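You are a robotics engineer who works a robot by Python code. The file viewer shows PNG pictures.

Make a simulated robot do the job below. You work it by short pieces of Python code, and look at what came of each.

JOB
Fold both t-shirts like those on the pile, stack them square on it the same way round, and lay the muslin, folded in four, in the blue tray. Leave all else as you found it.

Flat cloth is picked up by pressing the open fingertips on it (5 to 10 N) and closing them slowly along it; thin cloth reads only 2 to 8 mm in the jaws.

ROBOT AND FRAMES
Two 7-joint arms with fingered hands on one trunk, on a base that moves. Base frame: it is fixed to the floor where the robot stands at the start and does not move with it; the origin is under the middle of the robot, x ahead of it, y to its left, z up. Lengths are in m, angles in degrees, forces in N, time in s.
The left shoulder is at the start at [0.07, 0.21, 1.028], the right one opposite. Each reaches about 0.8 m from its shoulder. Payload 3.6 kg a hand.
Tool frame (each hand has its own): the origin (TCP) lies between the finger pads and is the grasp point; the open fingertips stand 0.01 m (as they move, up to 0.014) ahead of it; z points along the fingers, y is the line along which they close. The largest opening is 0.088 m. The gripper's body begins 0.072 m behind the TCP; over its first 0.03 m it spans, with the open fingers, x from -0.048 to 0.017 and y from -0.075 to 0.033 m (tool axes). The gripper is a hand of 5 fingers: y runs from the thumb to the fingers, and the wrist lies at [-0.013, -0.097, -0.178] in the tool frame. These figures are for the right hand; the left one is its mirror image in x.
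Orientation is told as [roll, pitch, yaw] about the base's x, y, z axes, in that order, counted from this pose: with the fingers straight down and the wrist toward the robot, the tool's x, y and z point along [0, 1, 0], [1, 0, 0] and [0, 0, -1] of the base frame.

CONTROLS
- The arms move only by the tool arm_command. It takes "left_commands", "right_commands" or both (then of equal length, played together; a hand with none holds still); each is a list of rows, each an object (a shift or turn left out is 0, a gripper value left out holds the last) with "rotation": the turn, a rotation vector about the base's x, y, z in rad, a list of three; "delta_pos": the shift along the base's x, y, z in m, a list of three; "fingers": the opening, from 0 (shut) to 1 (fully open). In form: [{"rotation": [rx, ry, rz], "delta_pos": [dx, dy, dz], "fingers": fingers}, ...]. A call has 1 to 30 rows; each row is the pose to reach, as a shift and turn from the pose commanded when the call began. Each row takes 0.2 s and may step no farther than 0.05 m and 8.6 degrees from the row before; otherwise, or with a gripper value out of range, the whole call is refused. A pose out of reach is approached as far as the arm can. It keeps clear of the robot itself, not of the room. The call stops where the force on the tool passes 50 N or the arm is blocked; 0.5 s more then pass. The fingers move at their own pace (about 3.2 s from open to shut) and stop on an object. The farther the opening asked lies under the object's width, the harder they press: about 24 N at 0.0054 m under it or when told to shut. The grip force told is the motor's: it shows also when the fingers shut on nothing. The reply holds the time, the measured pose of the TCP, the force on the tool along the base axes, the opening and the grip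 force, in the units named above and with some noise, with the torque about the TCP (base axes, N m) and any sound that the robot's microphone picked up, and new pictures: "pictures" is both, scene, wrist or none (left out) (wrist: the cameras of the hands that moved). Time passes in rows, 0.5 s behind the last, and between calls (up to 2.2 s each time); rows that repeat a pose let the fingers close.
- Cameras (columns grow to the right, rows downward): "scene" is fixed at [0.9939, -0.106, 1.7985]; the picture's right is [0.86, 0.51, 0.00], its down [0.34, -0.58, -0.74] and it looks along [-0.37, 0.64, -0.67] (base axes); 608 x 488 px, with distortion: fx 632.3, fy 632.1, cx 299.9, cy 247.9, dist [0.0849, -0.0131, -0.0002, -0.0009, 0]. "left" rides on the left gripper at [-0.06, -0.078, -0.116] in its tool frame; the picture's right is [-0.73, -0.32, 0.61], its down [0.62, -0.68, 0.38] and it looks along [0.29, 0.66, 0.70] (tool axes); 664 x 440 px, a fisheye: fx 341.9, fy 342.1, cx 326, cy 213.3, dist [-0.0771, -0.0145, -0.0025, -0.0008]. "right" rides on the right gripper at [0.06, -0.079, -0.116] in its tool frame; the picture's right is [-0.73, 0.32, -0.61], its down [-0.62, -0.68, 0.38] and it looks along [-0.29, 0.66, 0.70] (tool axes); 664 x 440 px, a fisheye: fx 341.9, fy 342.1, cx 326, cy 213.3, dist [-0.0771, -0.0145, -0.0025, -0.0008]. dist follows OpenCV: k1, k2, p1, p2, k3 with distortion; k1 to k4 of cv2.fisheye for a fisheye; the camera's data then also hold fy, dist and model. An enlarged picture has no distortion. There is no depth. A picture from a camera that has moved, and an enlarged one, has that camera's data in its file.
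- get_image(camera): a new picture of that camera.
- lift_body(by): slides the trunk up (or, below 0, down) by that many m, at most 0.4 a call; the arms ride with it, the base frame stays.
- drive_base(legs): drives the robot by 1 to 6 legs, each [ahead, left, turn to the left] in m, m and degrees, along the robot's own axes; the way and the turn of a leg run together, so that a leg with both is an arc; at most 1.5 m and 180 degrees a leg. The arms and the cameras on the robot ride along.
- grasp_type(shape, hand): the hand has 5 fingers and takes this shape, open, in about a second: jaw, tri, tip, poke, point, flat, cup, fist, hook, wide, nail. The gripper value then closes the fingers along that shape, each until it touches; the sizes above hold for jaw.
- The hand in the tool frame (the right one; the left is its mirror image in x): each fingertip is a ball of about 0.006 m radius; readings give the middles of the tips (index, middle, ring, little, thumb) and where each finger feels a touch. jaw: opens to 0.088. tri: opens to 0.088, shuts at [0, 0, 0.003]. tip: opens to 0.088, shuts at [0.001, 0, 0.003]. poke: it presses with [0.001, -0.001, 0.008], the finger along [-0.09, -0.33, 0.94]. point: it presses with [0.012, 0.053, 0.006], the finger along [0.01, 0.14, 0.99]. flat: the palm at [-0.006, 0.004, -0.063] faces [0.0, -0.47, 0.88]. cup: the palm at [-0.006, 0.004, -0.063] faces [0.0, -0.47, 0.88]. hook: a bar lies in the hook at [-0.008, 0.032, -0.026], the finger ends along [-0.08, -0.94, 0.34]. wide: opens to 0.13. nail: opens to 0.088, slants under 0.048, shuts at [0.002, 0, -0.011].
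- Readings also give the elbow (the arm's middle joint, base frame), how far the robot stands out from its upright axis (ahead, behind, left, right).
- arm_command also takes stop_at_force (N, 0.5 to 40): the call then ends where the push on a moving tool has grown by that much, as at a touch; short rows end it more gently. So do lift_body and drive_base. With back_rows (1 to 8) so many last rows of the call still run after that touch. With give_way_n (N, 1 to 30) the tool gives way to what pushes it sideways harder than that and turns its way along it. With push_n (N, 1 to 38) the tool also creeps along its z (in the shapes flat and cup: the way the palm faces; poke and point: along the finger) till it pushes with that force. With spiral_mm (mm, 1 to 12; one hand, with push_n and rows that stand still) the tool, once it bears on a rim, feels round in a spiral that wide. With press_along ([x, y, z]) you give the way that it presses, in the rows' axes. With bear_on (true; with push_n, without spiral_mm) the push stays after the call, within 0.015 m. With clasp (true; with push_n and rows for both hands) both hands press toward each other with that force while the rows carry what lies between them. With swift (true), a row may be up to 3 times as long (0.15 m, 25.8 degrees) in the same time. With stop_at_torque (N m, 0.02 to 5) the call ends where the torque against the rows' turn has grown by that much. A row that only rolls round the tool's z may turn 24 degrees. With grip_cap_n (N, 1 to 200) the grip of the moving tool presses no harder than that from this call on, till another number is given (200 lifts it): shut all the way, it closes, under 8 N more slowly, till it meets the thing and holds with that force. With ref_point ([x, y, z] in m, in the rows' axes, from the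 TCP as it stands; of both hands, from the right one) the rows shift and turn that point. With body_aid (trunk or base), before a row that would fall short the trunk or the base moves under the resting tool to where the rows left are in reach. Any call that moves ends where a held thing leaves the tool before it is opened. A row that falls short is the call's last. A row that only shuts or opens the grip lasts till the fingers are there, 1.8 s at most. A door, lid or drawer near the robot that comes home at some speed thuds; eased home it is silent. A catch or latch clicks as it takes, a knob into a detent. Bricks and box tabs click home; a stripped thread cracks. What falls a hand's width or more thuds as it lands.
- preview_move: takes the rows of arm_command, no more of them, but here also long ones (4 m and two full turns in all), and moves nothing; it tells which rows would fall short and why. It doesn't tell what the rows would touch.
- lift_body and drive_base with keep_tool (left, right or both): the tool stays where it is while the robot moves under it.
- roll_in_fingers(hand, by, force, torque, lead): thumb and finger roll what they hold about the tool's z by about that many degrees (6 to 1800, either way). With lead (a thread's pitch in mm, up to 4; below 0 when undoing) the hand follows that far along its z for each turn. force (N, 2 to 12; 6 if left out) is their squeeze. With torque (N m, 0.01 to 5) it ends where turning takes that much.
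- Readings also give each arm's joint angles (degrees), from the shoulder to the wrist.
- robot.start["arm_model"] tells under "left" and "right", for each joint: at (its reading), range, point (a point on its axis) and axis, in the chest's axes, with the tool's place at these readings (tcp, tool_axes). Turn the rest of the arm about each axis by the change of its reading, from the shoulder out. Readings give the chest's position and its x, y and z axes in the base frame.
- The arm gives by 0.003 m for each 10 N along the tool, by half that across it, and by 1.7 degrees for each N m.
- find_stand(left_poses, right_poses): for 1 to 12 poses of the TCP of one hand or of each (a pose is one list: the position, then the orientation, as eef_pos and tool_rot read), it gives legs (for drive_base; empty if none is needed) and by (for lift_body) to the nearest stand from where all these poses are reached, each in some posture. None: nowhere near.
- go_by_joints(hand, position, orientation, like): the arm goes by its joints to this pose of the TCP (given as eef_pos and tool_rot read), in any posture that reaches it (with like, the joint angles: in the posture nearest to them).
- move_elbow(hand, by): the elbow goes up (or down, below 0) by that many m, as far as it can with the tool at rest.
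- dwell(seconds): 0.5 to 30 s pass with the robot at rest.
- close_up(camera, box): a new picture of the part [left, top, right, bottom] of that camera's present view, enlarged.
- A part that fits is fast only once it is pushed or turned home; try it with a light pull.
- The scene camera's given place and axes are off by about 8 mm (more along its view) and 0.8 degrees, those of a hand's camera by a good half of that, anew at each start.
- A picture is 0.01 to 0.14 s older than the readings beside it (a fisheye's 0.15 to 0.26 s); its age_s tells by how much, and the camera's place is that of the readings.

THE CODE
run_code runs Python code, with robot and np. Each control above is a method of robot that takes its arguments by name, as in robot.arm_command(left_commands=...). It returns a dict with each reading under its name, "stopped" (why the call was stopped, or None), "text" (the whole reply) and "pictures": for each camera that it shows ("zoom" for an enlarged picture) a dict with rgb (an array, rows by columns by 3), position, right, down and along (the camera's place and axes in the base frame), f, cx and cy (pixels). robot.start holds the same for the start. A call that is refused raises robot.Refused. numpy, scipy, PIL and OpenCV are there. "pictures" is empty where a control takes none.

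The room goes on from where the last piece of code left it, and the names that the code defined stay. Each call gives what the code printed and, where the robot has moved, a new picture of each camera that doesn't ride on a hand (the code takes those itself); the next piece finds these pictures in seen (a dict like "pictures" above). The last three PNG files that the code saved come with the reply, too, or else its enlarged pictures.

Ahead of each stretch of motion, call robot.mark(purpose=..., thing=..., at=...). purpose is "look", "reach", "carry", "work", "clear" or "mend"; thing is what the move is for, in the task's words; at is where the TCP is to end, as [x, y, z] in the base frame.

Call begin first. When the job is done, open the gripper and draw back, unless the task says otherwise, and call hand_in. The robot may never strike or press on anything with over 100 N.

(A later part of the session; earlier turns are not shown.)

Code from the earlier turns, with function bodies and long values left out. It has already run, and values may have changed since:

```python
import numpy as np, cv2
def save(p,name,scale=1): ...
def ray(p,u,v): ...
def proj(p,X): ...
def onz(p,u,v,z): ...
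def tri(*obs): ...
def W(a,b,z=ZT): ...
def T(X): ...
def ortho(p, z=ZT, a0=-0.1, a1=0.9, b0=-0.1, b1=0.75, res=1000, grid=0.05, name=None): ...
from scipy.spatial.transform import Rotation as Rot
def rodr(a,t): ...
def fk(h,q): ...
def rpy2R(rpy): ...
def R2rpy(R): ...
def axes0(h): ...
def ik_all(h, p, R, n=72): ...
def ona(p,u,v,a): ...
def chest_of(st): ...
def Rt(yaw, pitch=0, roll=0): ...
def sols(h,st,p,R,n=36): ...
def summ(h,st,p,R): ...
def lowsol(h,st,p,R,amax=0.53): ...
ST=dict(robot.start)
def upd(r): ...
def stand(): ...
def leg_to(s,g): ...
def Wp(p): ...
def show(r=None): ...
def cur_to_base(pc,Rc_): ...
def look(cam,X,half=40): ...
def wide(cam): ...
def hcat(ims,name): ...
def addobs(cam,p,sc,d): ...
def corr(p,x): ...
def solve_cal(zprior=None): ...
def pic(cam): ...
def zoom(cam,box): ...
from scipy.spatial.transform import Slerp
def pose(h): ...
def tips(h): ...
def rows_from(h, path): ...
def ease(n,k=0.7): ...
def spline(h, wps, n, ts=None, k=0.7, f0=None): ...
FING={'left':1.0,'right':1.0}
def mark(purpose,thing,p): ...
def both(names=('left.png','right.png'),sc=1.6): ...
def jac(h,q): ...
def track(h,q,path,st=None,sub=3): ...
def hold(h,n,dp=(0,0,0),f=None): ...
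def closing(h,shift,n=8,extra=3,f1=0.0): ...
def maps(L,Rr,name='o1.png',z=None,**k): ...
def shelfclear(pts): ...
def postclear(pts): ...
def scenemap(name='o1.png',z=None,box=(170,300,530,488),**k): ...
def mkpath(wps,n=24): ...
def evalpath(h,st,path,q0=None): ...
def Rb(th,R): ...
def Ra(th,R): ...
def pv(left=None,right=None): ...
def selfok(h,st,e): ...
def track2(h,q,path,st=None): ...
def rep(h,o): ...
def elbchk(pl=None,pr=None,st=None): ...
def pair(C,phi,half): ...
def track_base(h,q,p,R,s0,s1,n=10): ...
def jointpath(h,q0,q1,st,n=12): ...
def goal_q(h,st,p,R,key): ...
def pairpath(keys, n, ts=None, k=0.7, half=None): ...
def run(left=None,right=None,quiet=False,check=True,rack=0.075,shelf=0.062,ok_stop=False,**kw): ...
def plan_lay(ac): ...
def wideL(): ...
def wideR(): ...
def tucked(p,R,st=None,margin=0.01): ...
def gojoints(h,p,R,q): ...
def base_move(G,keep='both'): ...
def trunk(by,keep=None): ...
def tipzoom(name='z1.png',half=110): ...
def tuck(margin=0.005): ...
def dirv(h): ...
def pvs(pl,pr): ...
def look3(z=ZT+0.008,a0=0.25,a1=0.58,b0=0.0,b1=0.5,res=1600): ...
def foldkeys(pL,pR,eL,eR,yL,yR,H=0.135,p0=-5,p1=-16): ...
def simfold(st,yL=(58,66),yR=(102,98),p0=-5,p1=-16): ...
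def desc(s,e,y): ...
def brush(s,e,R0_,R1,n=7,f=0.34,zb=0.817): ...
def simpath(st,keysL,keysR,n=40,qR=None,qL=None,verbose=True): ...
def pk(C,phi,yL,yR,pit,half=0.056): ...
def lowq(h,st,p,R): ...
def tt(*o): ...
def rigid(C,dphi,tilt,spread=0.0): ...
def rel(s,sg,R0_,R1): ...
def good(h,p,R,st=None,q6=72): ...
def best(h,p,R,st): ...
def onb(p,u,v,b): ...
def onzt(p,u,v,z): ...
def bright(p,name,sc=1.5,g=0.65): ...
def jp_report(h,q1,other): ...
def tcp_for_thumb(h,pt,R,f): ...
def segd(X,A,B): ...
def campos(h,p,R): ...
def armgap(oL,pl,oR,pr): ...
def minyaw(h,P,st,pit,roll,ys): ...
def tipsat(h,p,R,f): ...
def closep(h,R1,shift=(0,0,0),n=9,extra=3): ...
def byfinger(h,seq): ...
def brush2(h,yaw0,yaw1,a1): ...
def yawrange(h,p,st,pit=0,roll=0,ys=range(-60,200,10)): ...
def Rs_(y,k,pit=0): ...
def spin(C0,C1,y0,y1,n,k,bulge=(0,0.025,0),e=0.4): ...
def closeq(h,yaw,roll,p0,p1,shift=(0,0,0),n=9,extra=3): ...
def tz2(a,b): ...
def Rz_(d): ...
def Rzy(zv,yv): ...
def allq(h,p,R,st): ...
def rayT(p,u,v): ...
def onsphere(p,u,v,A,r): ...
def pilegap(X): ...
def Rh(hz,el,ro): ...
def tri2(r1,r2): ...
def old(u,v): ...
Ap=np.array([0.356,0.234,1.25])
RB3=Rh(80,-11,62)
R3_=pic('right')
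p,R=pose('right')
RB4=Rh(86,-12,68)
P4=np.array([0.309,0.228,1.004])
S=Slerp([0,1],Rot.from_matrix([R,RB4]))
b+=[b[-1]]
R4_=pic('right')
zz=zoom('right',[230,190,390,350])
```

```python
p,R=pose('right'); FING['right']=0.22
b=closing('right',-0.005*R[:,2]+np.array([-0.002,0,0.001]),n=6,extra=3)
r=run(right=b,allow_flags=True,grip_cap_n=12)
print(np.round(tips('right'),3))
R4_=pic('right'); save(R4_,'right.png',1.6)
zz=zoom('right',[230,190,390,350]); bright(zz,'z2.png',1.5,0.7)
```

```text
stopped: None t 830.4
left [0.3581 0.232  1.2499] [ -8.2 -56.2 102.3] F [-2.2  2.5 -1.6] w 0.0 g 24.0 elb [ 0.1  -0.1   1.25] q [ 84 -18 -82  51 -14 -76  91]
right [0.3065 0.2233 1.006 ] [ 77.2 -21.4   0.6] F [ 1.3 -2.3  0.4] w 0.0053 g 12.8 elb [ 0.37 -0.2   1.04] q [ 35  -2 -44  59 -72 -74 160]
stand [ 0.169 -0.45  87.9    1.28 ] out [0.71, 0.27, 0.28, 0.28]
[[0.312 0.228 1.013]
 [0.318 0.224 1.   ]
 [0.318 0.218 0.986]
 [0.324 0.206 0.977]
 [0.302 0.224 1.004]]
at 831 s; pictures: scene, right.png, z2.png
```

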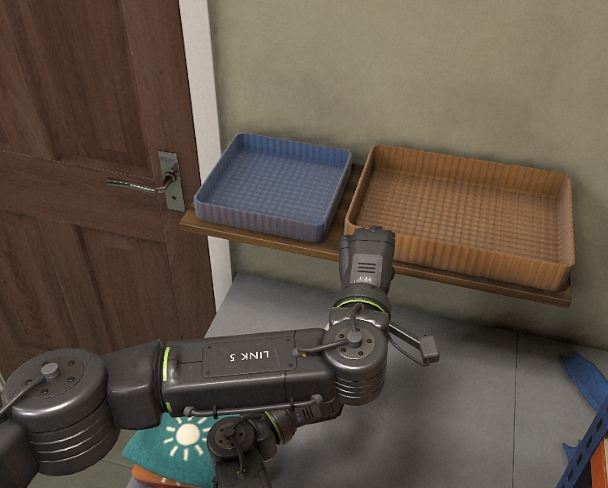

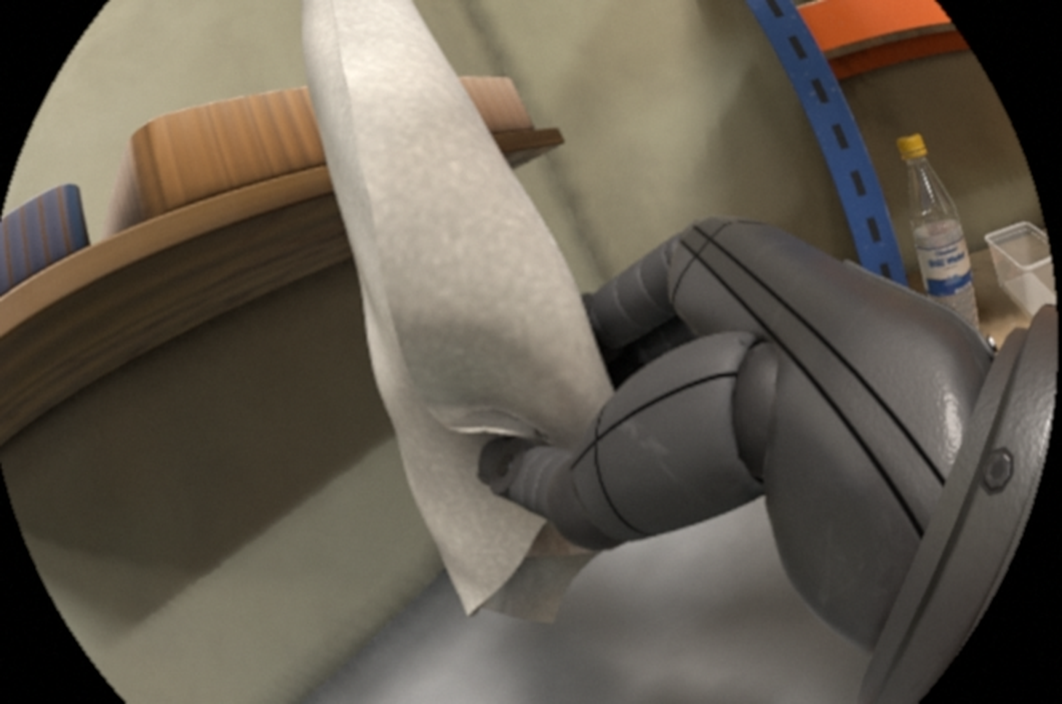

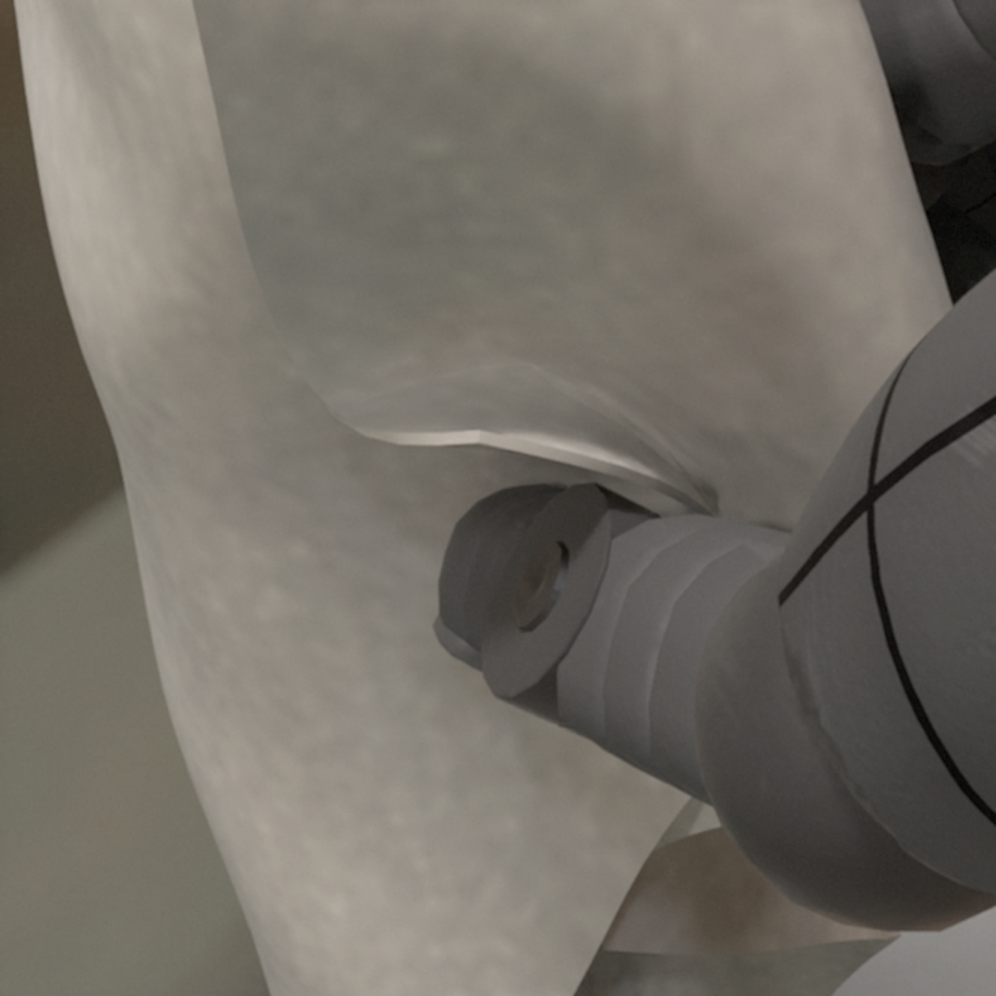

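```python
p,R=pose('right')
b=spline('right',[(p+np.array([0.02,-0.03,0.003]),Rh(90,-14,62),None),(np.array([0.385,0.18,1.014]),Rh(96,-18,55),None)],10)
mark('work','muslin',b[-1][0])
r=run(right=b,allow_flags=True)
R4_=pic('right'); save(R4_,'right.png',1.6)
zz=zoom('right',[200,170,390,360]); bright(zz,'z2.png',1.5,0.7)
```

```text
stopped: None t 834.8
left [0.3586 0.232  1.2499] [ -8.2 -56.2 102.2] F [-2.   2.6 -2.1] w 0.0 g 24.1 elb [ 0.1  -0.1   1.25] q [ 84 -18 -82  51 -14 -76  91]
right [0.3846 0.1801 1.0139] [ 68.3 -32.7  18.3] F [ 1.7 -2.8  0.4] w 0.0036 g 11.7 elb [ 0.48 -0.27  1.02] q [ 22  21 -40  89 -64 -58 140]
stand [ 0.169 -0.45  87.9    1.28 ] out [0.71, 0.27, 0.28, 0.38]
at 835 s; pictures: scene, right.png, z2.png
```

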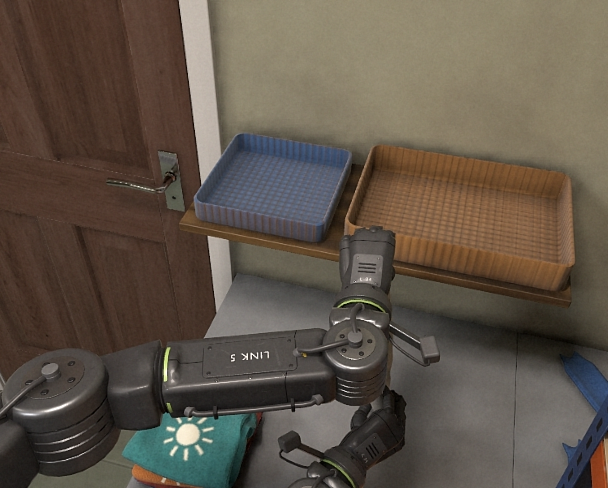

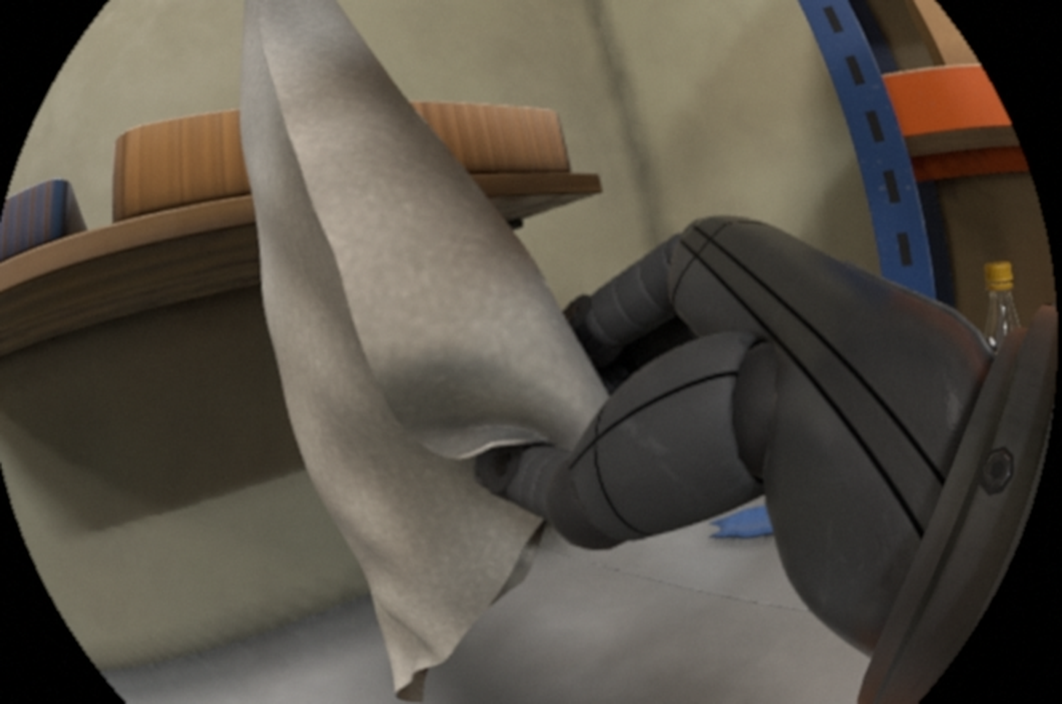

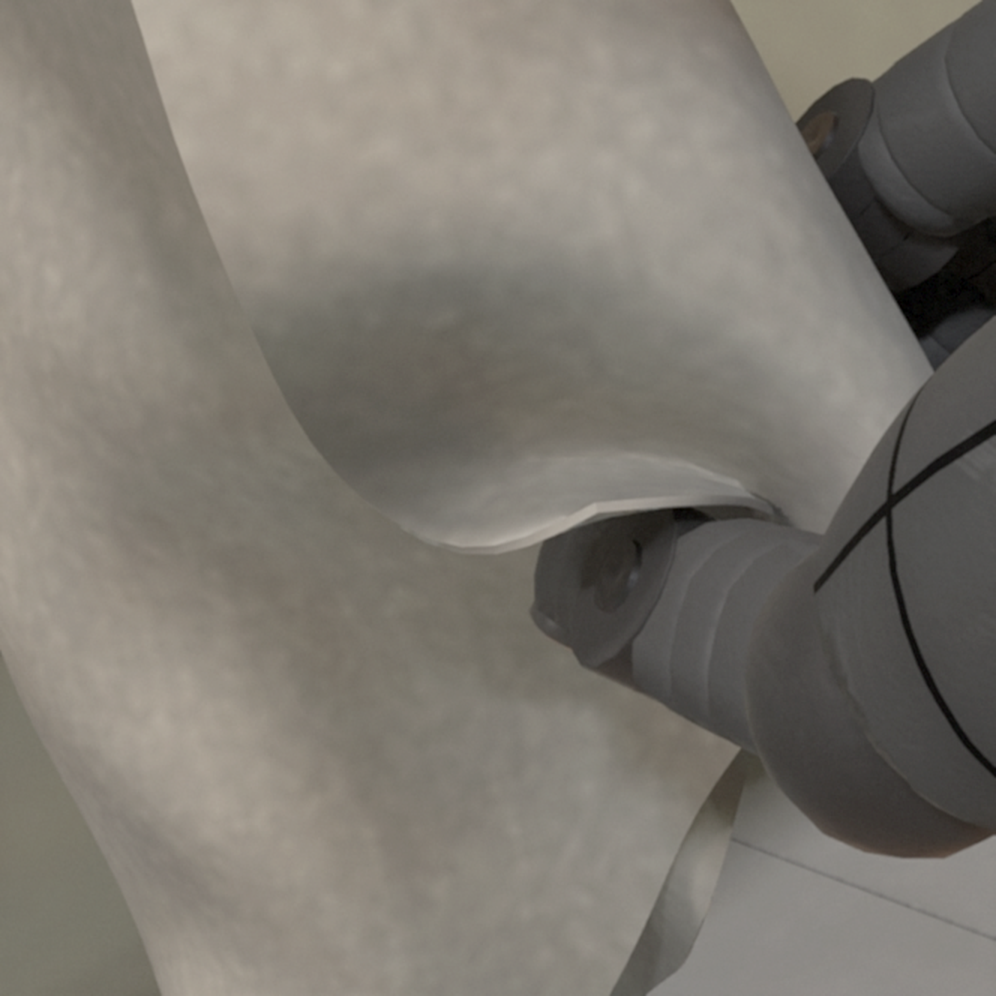

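```python
pL0,RL0=pose('left'); pR0,RR0=pose('right')
def spreadpath(CL,CR,RLe,RRe,n,dmax=0.236,k=0.5,t1=1.0):
    pL0,RL0=pose('left'); pR0,RR0=pose('right'); SL=Slerp([0,1],Rot.from_matrix([RL0,RLe])); SR=Slerp([0,1],Rot.from_matrix([RR0,RRe]))
    v0=pR0-pL0; v1=np.array(CR)-np.array(CL); d0=np.linalg.norm(v0); d1=np.linalg.norm(v1); m0=(pL0+pR0)/2; m1=(np.array(CL)+np.array(CR))/2
    om=np.arccos(v0@v1/d0/d1); a=[];b=[]
    for t in ease(n,k)*t1:
        u=(np.sin((1-t)*om)*v0/d0+np.sin(t*om)*v1/d1)/np.sin(om); d=d0*(1-t)+d1*t-0.012*np.sin(np.pi*t); m=m0*(1-t)+m1*t
        a.append((m-u*d/2,SL(min(t,1)).as_matrix(),None)); b.append((m+u*d/2,SR(min(t,1)).as_matrix(),None))
    return a,b
for yl,yr in ((62,98),(62,88)):
    a,b=spreadpath((0.245,0.19,1.10),(0.475,0.19,1.10),Rt(yl,-45),Rt(yr,-48),24)
    oL=track2('left',ST['left_joint angles'],a); oR=track2('right',ST['right_joint angles'],b); rep('left',oL); rep('right',oR); print(armgap(oL,a,oR,b),pvs(a,b)); print([np.round(x[1][3],2).tolist() for x in oR[::4]])
```

```text
left shelf 0.259 rack 0.266 q6 -75 q4 52..93 flags [] end [ 72  24 -89  93 -10 -44  89] [-0.12 -0.09  1.19]
  right shelf 0.281 rack 0.000 q6 -57 q4 90..100 flags [] end [ 49  62 -61 100 -18 -24  90] [ 0.65 -0.26  1.18]
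[0.203 0.203 0.224 0.153] every row is in reach
[[0.49, -0.27, 1.02], [0.52, -0.27, 1.03], [0.56, -0.28, 1.05], [0.6, -0.28, 1.09], [0.62, -0.27, 1.13], [0.64, -0.27, 1.16]]
  left shelf 0.259 rack 0.266 q6 -75 q4 52..93 flags [] end [ 72  24 -89  93 -10 -44  89] [-0.12 -0.09  1.19]
  right shelf 0.285 rack 0.000 q6 -57 q4 90..103 flags [] end [ 43  57 -54 103 -15 -39  83] [ 0.63 -0.26  1.16]
[0.196 0.195 0.224 0.142] every row is in reach
[[0.49, -0.27, 1.02], [0.52, -0.27, 1.03], [0.55, -0.27, 1.05], [0.59, -0.27, 1.08], [0.61, -0.27, 1.11], [0.63, -0.26, 1.14]]
at 835 s; pictures: scene
```

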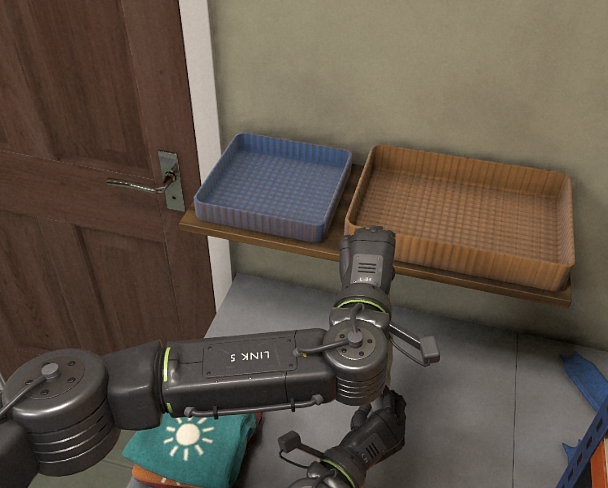

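```python
st=stand(); CL=np.array([0.243,0.185,1.085]); CR=np.array([0.473,0.185,1.085]); RRe=Rt(100,-42)
a=spline('left',[(np.array([0.29,0.205,1.185]),Rt(82,-52),None),(CL,Rt(62,-42),None)],16)
oL=track2('left',ST['left_joint angles'],a); rep('left',oL); hr=hold('right',16); oR=track2('right',ST['right_joint angles'],hr); print(armgap(oL,a,oR,hr),[round(float(np.linalg.norm(x[0]-hr[0][0])),3) for x in a[::3]])
x=tucked(CR,RRe); print(np.round(x[1]),np.round(x[2],3))
jp=jointpath('right',ST['right_joint angles'],x[1],st); print([round(float(np.linalg.norm(j[4]-CL)),3) for j in jp]); print([np.round(j[1][3],2).tolist() for j in jp[::3]])
```

```text
left shelf 0.262 rack 0.267 q6 -76 q4 52..94 flags [] end [ 72  24 -90  93  -7 -44  88] [-0.12 -0.09  1.19]
[0.158 0.127 0.157 0.095] [0.24, 0.222, 0.199, 0.178, 0.165, 0.159]
[ 37. -17.  42.  99.  27. -69. -59.] [ 0.318 -0.19   1.054]
right joint path tcp [[0.38, 0.18, 1.02], [0.42, 0.21, 1.04], [0.45, 0.21, 1.05], [0.46, 0.21, 1.06], [0.46, 0.2, 1.07], [0.47, 0.19, 1.08]]
  right shelf 0.244 rack 0.099 q6 -69 q4 89..99 flags [] end [ 37 -17  42  99  27 -69 -59] [ 0.32 -0.19  1.05]
[0.15, 0.169, 0.188, 0.203, 0.213, 0.218, 0.221, 0.222, 0.222, 0.223, 0.226, 0.23]
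[[0.48, -0.26, 1.02], [0.44, -0.23, 1.02], [0.39, -0.21, 1.03], [0.35, -0.2, 1.04]]
at 835 s; pictures: none, as the robot has not moved
```

```python
mark('work','muslin',CL)
r=run(left=a)
R4_=pic('right'); save(R4_,'right.png',1.6)
L_=pic('left'); save(L_,'left.png',1.6)
z=zoom('scene',[250,290,450,488]); bright(z,'z.png',1.5,0.8)
```

```text
stopped: None t 839.5
left [0.2427 0.1853 1.085 ] [ -0.2 -41.6  62.2] F [-0.9  1.6 -3.4] w 0.0 g 24.2 elb [-0.12 -0.1   1.19] q [ 73  25 -90  94  -6 -44  87]
right [0.384  0.1801 1.0144] [ 68.3 -32.8  18.3] F [ 1.7 -2.1  0.7] w 0.0036 g 11.3 elb [ 0.48 -0.27  1.02] q [ 22  21 -40  90 -64 -58 140]
stand [ 0.169 -0.45  87.9    1.279] out [0.66, 0.27, 0.37, 0.38]
at 840 s; pictures: scene, right.png, left.png, z.png
```

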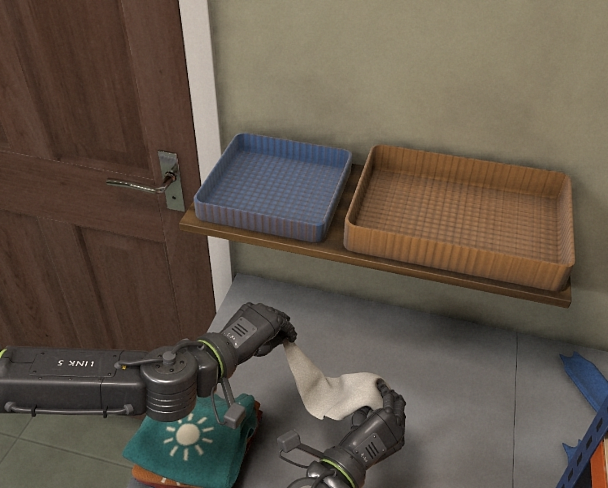

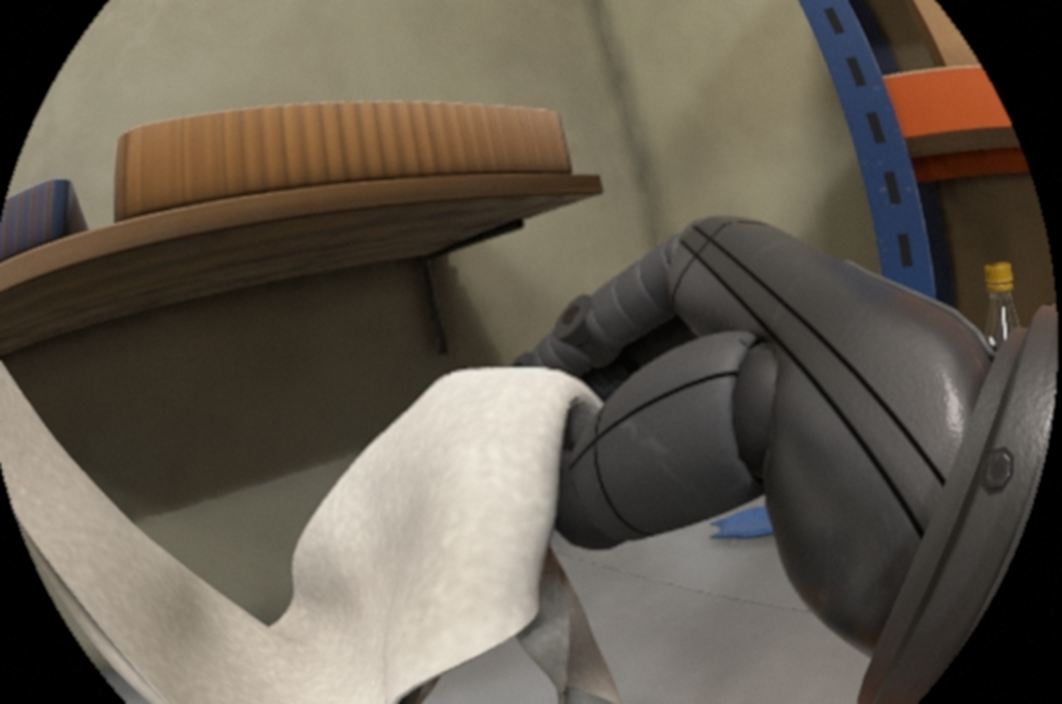

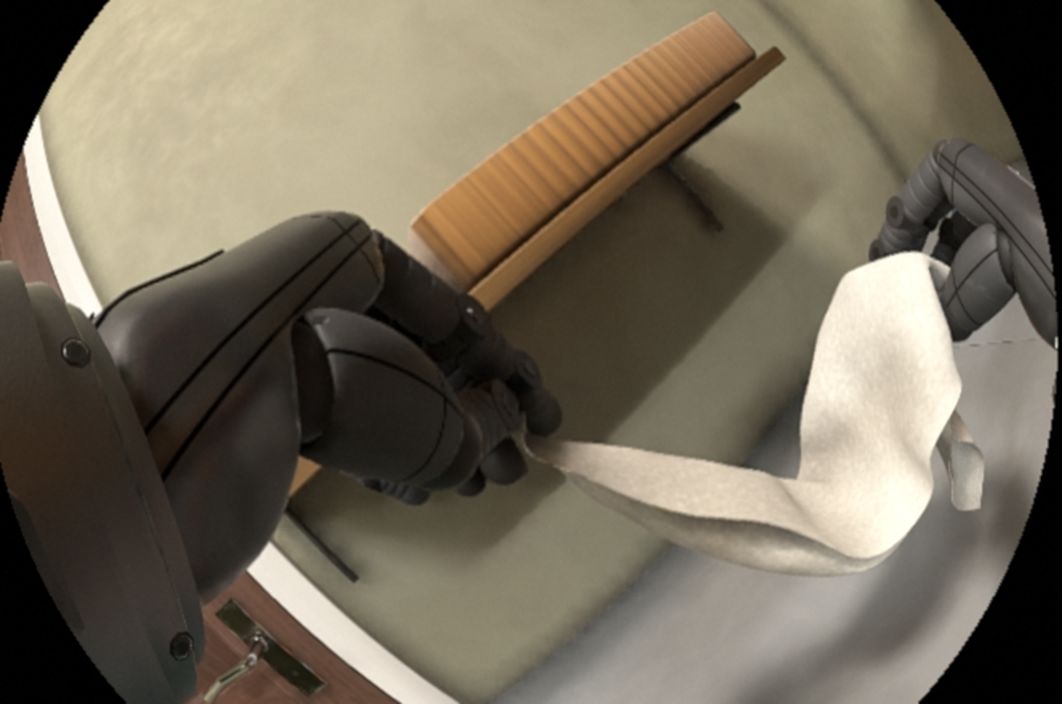

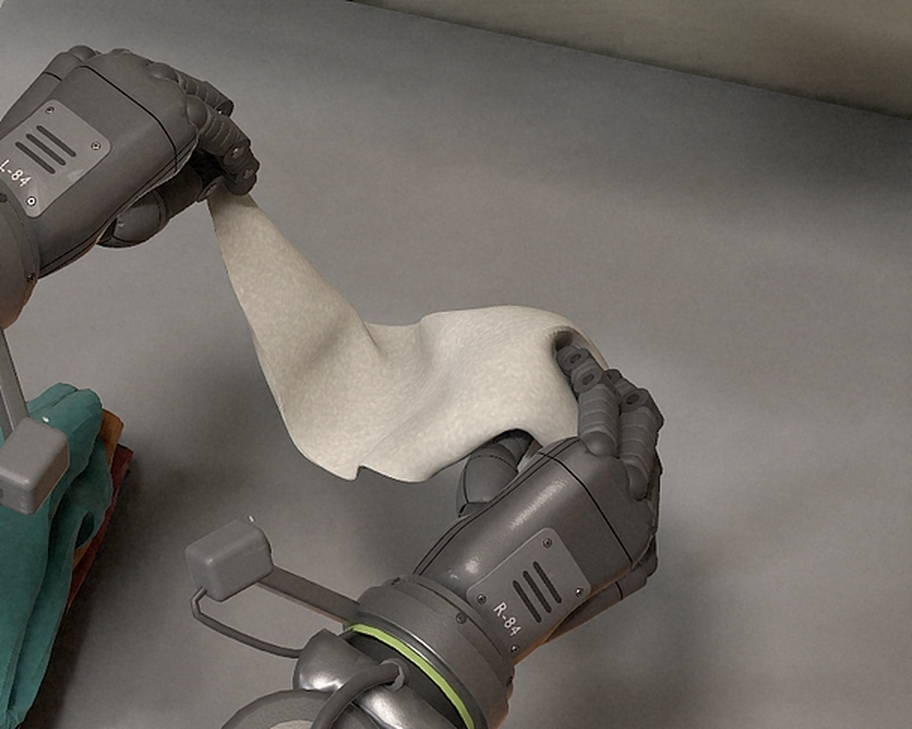

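```python
so=[x for x in sols('right',st,CR,RRe,180) if x[1][5]<0 and x[3]>4 and abs(x[0])<100 and selfok('right',st,x[2])]
x=min(so,key=lambda x:abs(x[2][0]-0.42)); print(np.round(x[1]),np.round(x[2],3))
jp=jointpath('right',ST['right_joint angles'],x[1],st); dd=[round(float(np.linalg.norm(j[4]-CL)),3) for j in jp]; print(dd); assert max(dd)<0.24
mark('work','muslin',CR)
gojoints('right',CR,RRe,x[1])
L_,R_=both()
z=zoom('scene',[250,280,470,488]); bright(z,'z.png',1.5,0.8)
```

```text
[ 24.   5.  18.  99.  36. -55. -33.] [ 0.423 -0.24   1.013]
right joint path tcp [[0.38, 0.18, 1.02], [0.41, 0.2, 1.01], [0.43, 0.2, 1.0], [0.44, 0.2, 1.01], [0.45, 0.19, 1.03], [0.46, 0.19, 1.06]]
  right shelf 0.259 rack 0.099 q6 -58 q4 90..99 flags [] end [ 24   5  18  99  36 -55 -33] [ 0.42 -0.24  1.01]
[0.15, 0.17, 0.187, 0.198, 0.206, 0.209, 0.21, 0.21, 0.211, 0.213, 0.22, 0.231]
right joint path tcp [[0.38, 0.18, 1.02], [0.41, 0.2, 1.01], [0.43, 0.2, 1.0], [0.44, 0.2, 1.01], [0.45, 0.19, 1.03], [0.46, 0.19, 1.06]]
  right shelf 0.259 rack 0.099 q6 -58 q4 90..99 flags [] end [ 24   5  18  99  36 -55 -33] [ 0.42 -0.24  1.01]
stopped: None t 842.5
left [0.2428 0.1852 1.0852] [ -0.1 -41.6  62.2] F [-1.1  1.6 -3. ] w 0.0 g 24.0 elb [-0.12 -0.1   1.19] q [ 72  25 -90  94  -6 -44  87]
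right [0.472  0.1853 1.0856] [  0.1 -42.   99.8] F [ 1.6 -2.1 -0.5] w 0.0034 g 11.5 elb [ 0.43 -0.25  1.01] q [ 24   6  15 100  36 -53 -30]
stand [ 0.169 -0.45  87.9    1.28 ] out [0.67, 0.27, 0.37, 0.38]
at 843 s; pictures: scene, left.png, right.png, z.png
```

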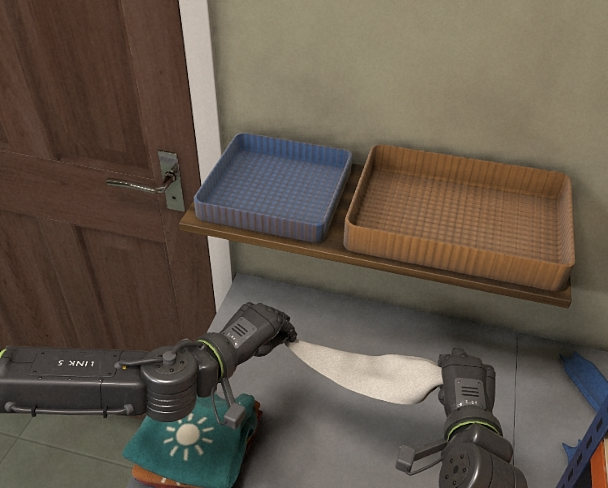

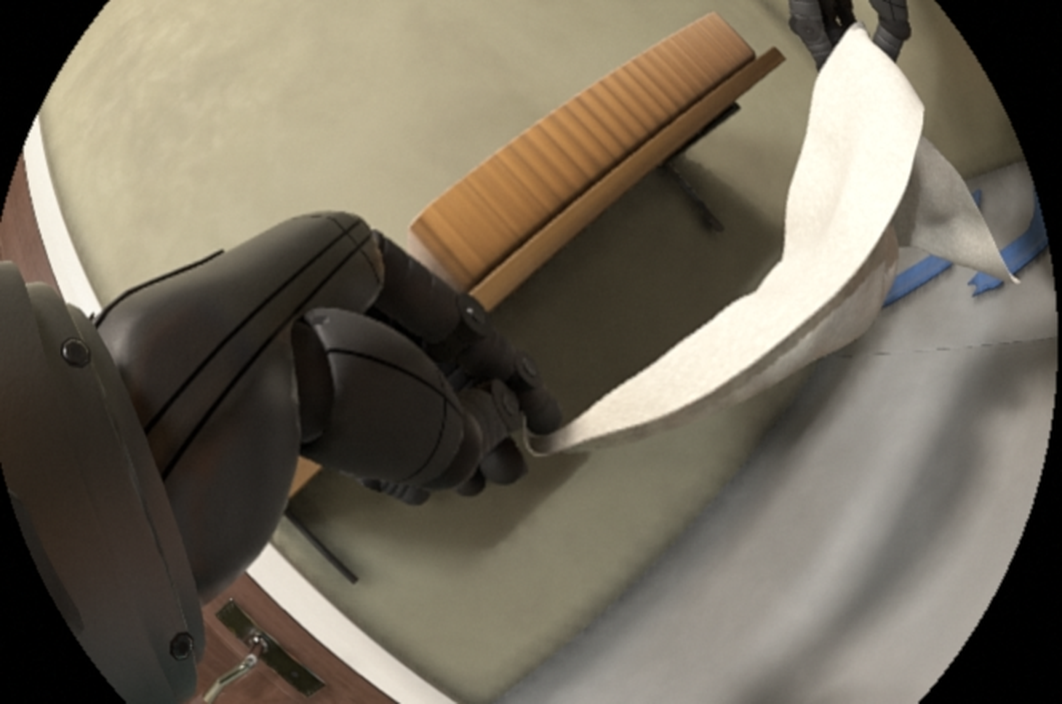

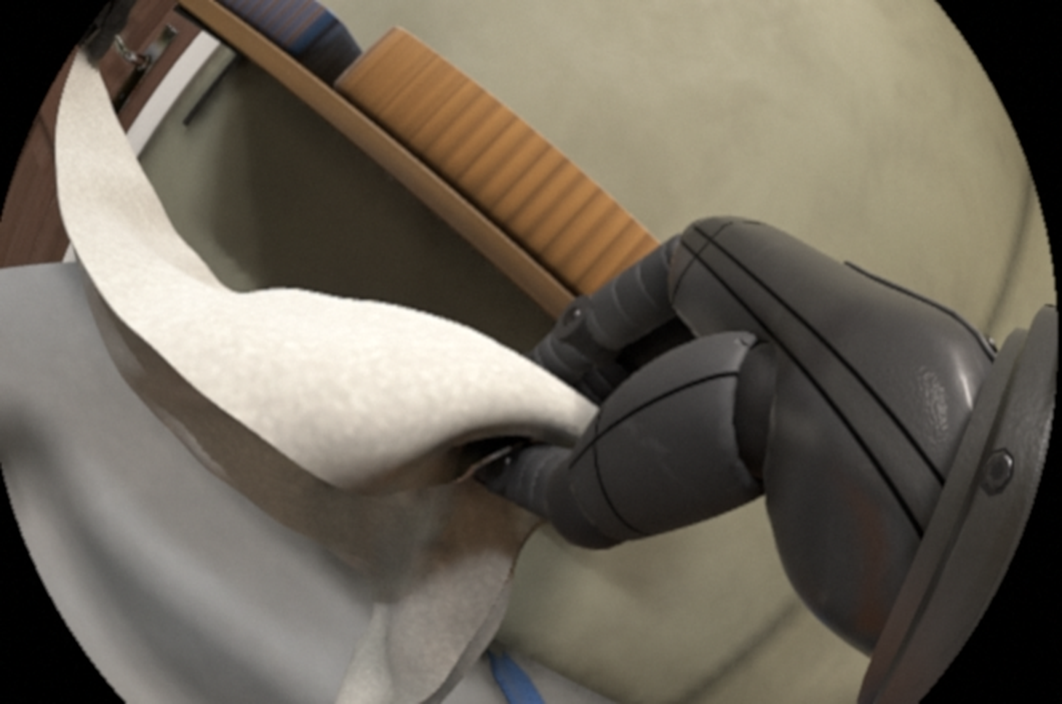

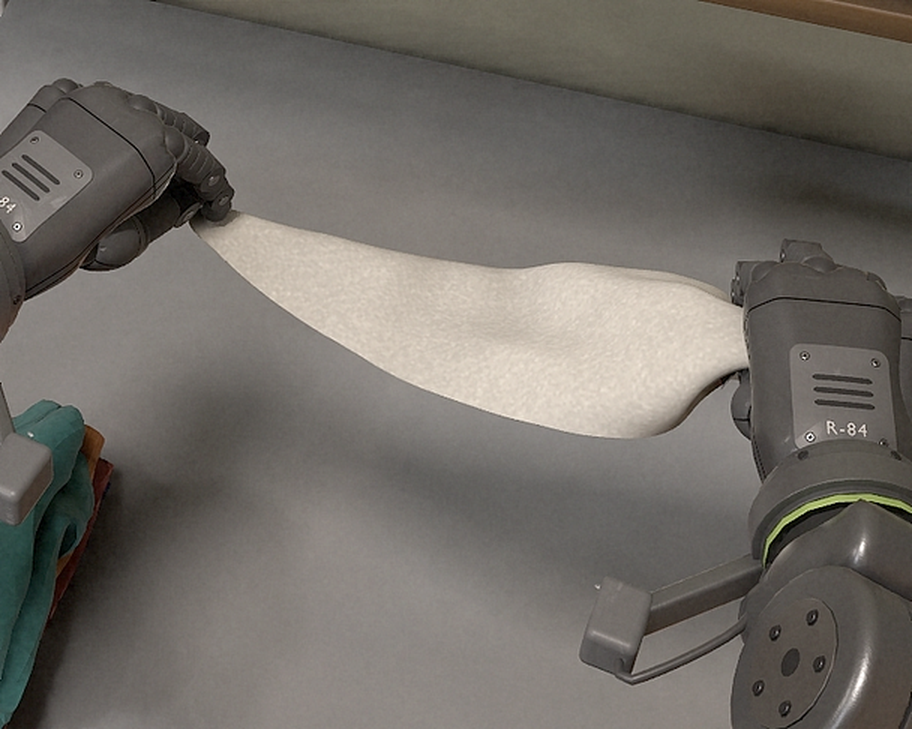

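```python
kL=[(np.array([0.262,0.225,1.02]),Rt(66,-38),None),(np.array([0.27,0.215,0.95]),Rt(70,-33),None),(np.array([0.275,0.15,0.905]),Rt(72,-30),None),(np.array([0.278,0.10,0.885]),Rt(74,-28),None)]
kR=[(np.array([0.485,0.235,1.0]),Rt(100,-38),None),(np.array([0.49,0.225,0.905]),Rt(100,-33),None),(np.array([0.493,0.155,0.835]),Rt(98,-27),None),(np.array([0.495,0.10,0.806]),Rt(96,-22),None)]
ts=[0.27,0.52,0.78,1]
a=spline('left',kL,24,ts=ts,k=0.5); b=spline('right',kR,24,ts=ts,k=0.5)
oL=track2('left',ST['left_joint angles'],a); oR=track2('right',ST['right_joint angles'],b); rep('left',oL); rep('right',oR); print(armgap(oL,a,oR,b),pvs(a,b)); print([np.round(x[1][3],2).tolist() for x in oR[::4]])
print([round(float(np.linalg.norm(x[0]-y[0])),3) for x,y in zip(a[::3],b[::3])], min(pilegap(x[1][5]) for x in oL))
```

```text
left shelf 0.224 rack 0.398 q6 -60 q4 63..91 flags [] end [ 52   9 -95  80 -16 -60  94] [-0.05 -0.13  1.09]
  right shelf 0.228 rack 0.091 q6 -52 q4 61..97 flags [] end [  7   6  16  78  42 -36 -46] [ 0.43 -0.33  0.98]
[0.216 0.205 0.224 0.161] every row is in reach
[[0.43, -0.24, 1.02], [0.44, -0.22, 1.03], [0.44, -0.22, 1.03], [0.45, -0.23, 1.03], [0.44, -0.28, 1.0], [0.43, -0.31, 0.99]]
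[0.229, 0.226, 0.224, 0.224, 0.225, 0.228, 0.23, 0.231] 0.1492465048094223
at 843 s; pictures: scene
```

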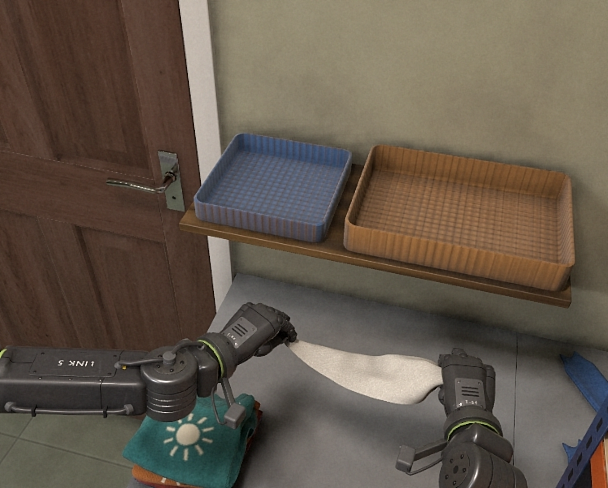

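```python
mark('mend','muslin',kR[-1][0])
r=run(left=a,right=b)
L_,R_=both()
z=zoom('scene',[270,330,470,488]); bright(z,'z.png',1.5,0.8)
```

```text
stopped: None t 848.2
left [0.2786 0.0998 0.8846] [  0.  -28.2  74. ] F [-1.1  2.1 -1.6] w 0.0 g 24.0 elb [-0.05 -0.13  1.09] q [ 53  10 -95  81 -16 -60  95]
right [0.4952 0.1    0.8057] [ -0.1 -22.2  96.3] F [ 1.4 -0.7 -0.5] w 0.0034 g 11.8 elb [ 0.46 -0.34  0.99] q [  6  13   6  78  42 -31 -35]
stand [ 0.169 -0.45  87.9    1.28 ] out [0.6, 0.27, 0.3, 0.39]
at 848 s; pictures: scene, left.png, right.png, z.png
```

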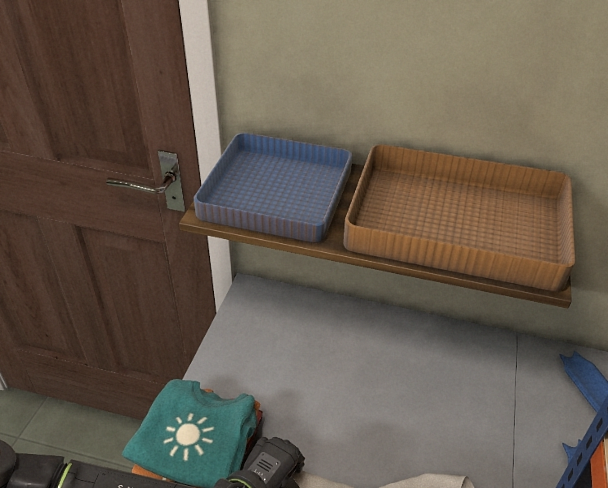

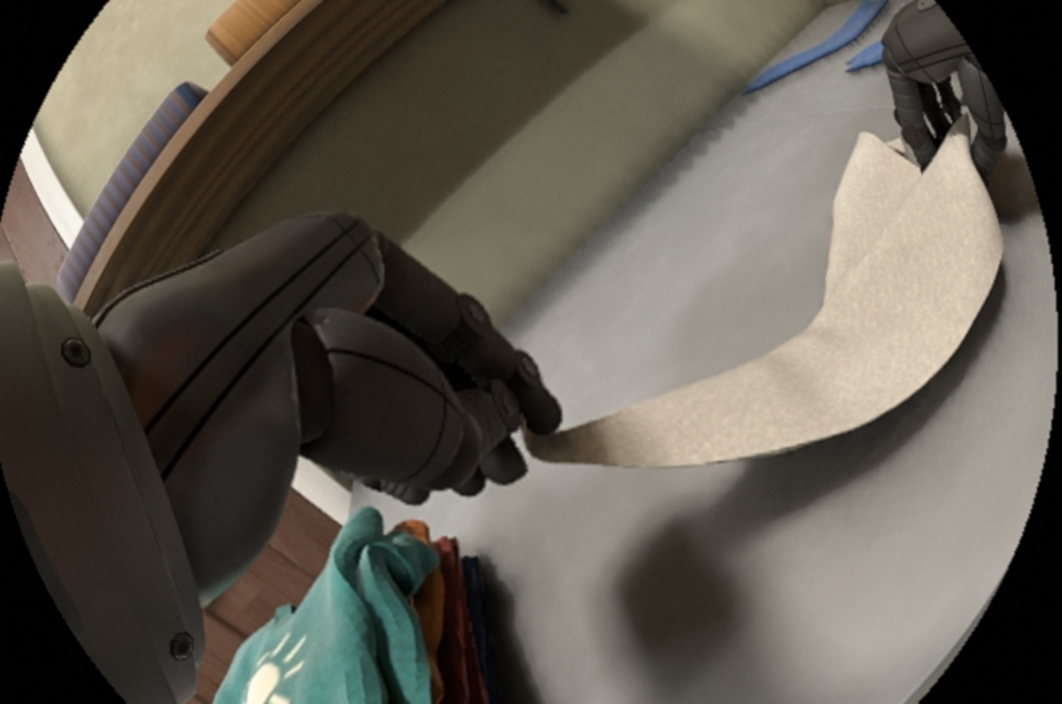

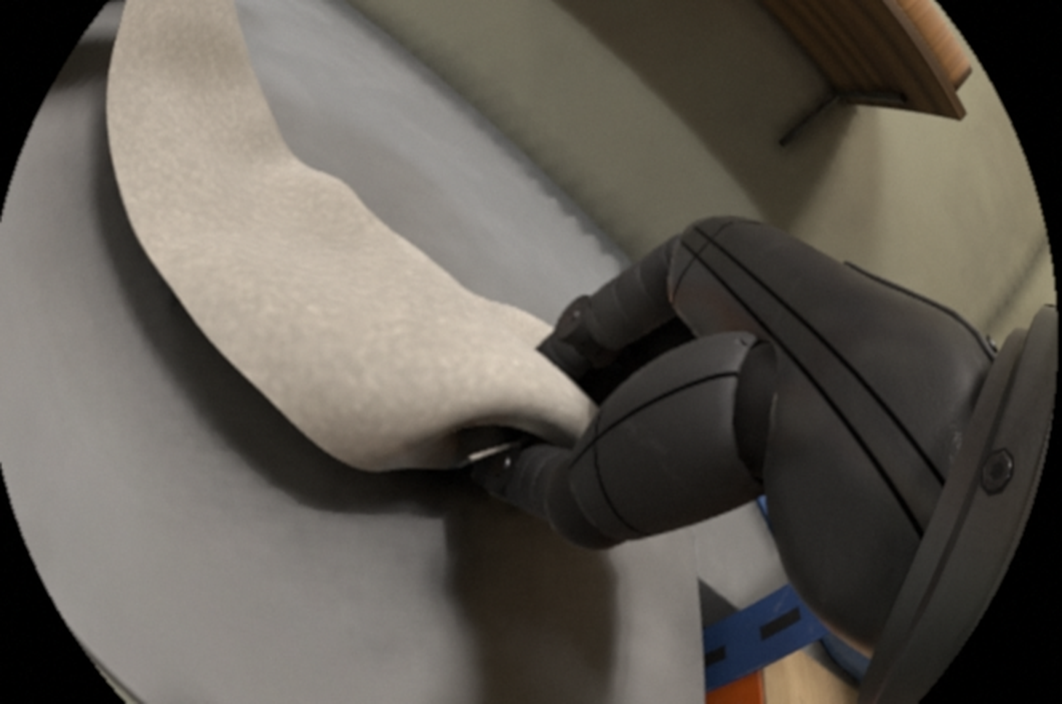

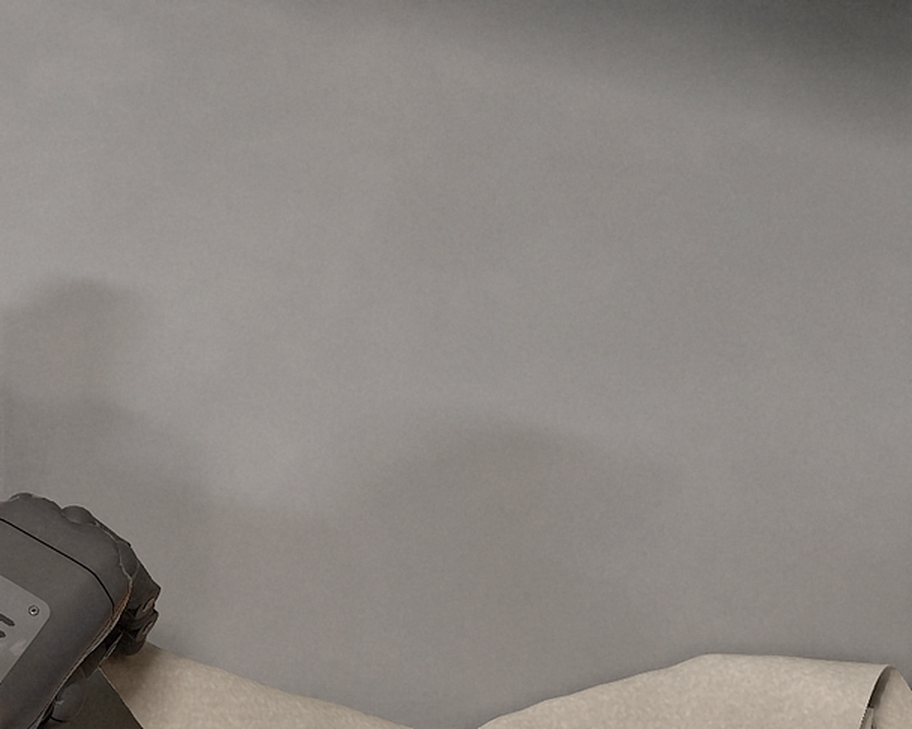

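```python
p,R=pose('right')
b=[(p+np.array([0.001,-0.001,0.001]),R,0.12),(p+np.array([0.002,-0.002,0.002]),R,0.24),(p+np.array([0.004,-0.003,0.004]),R,0.36)]
S=Slerp([0,1],Rot.from_matrix([R,Rt(104,-14)]))
for e in ease(6): b.append((p+np.array([0.004,-0.003,0.004])+e*np.array([0.016,-0.025,0.04]),S(e).as_matrix(),0.4))
b.append(b[-1])
mark('mend','muslin',b[-1][0])
r=run(right=b)
L_,R_=both()
```

```text
stopped: None t 850.6
left [0.279  0.0996 0.8849] [  0.  -28.2  74. ] F [-1.3  2.  -1.5] w 0.0 g 23.7 elb [-0.05 -0.13  1.09] q [ 53  10 -95  81 -16 -60  95]
right [0.5158 0.0717 0.8495] [  0.2 -13.8 103.8] F [ 0.7 -1.3  0. ] w 0.0355 g 0.0 elb [ 0.5  -0.35  1.  ] q [  4  22   6  89  44 -50 -30]
stand [ 0.169 -0.45  87.9    1.28 ] out [0.59, 0.27, 0.3, 0.42]
at 851 s; pictures: scene, left.png, right.png
```

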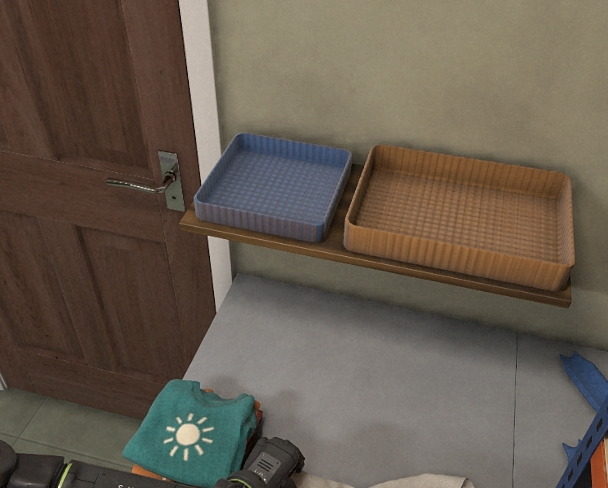

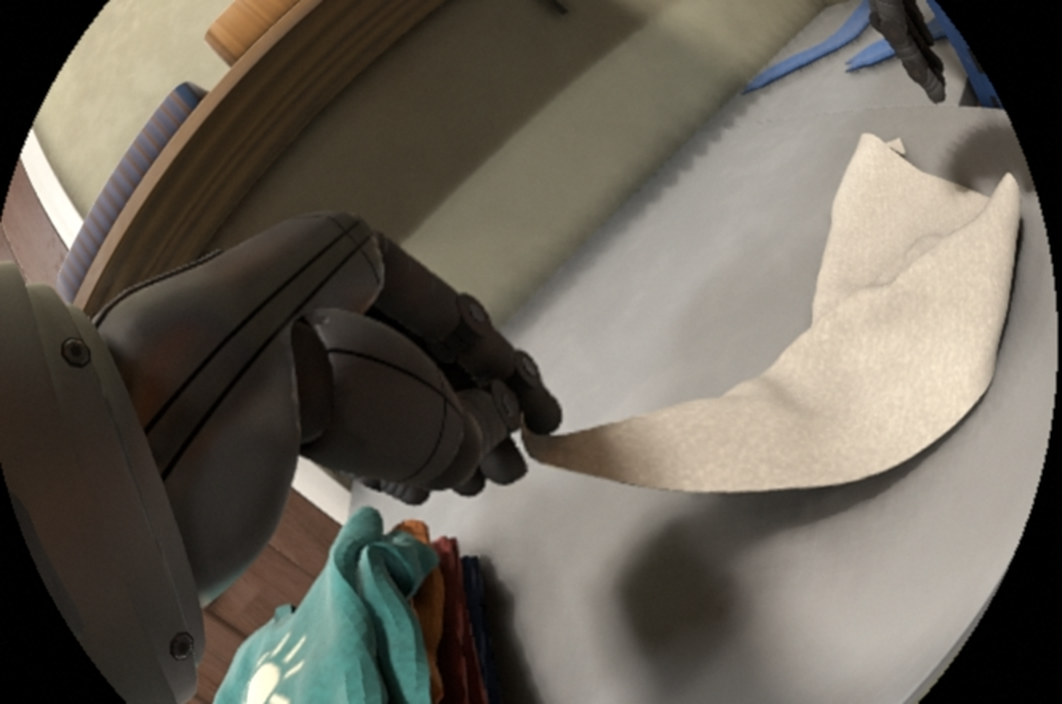

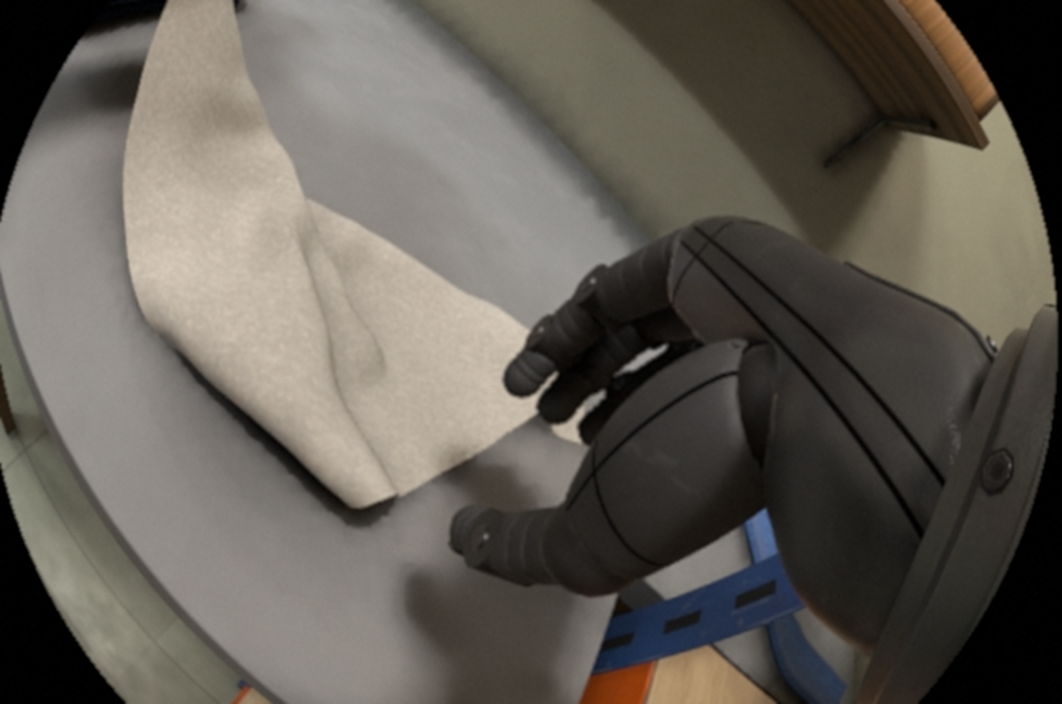

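```python
zz=zoom('right',[170,240,310,350]); bright(zz,'z1.png',1.5,0.7)
z2=zoom('left',[510,70,650,210]); bright(z2,'z2.png',1.5,0.7)
ortho(R_,0.79,0.26,0.60,0.0,0.26,2800,0.02,name='o1.png')
```

```text
at 851 s; pictures: z1.png, z2.png, o1.png
```

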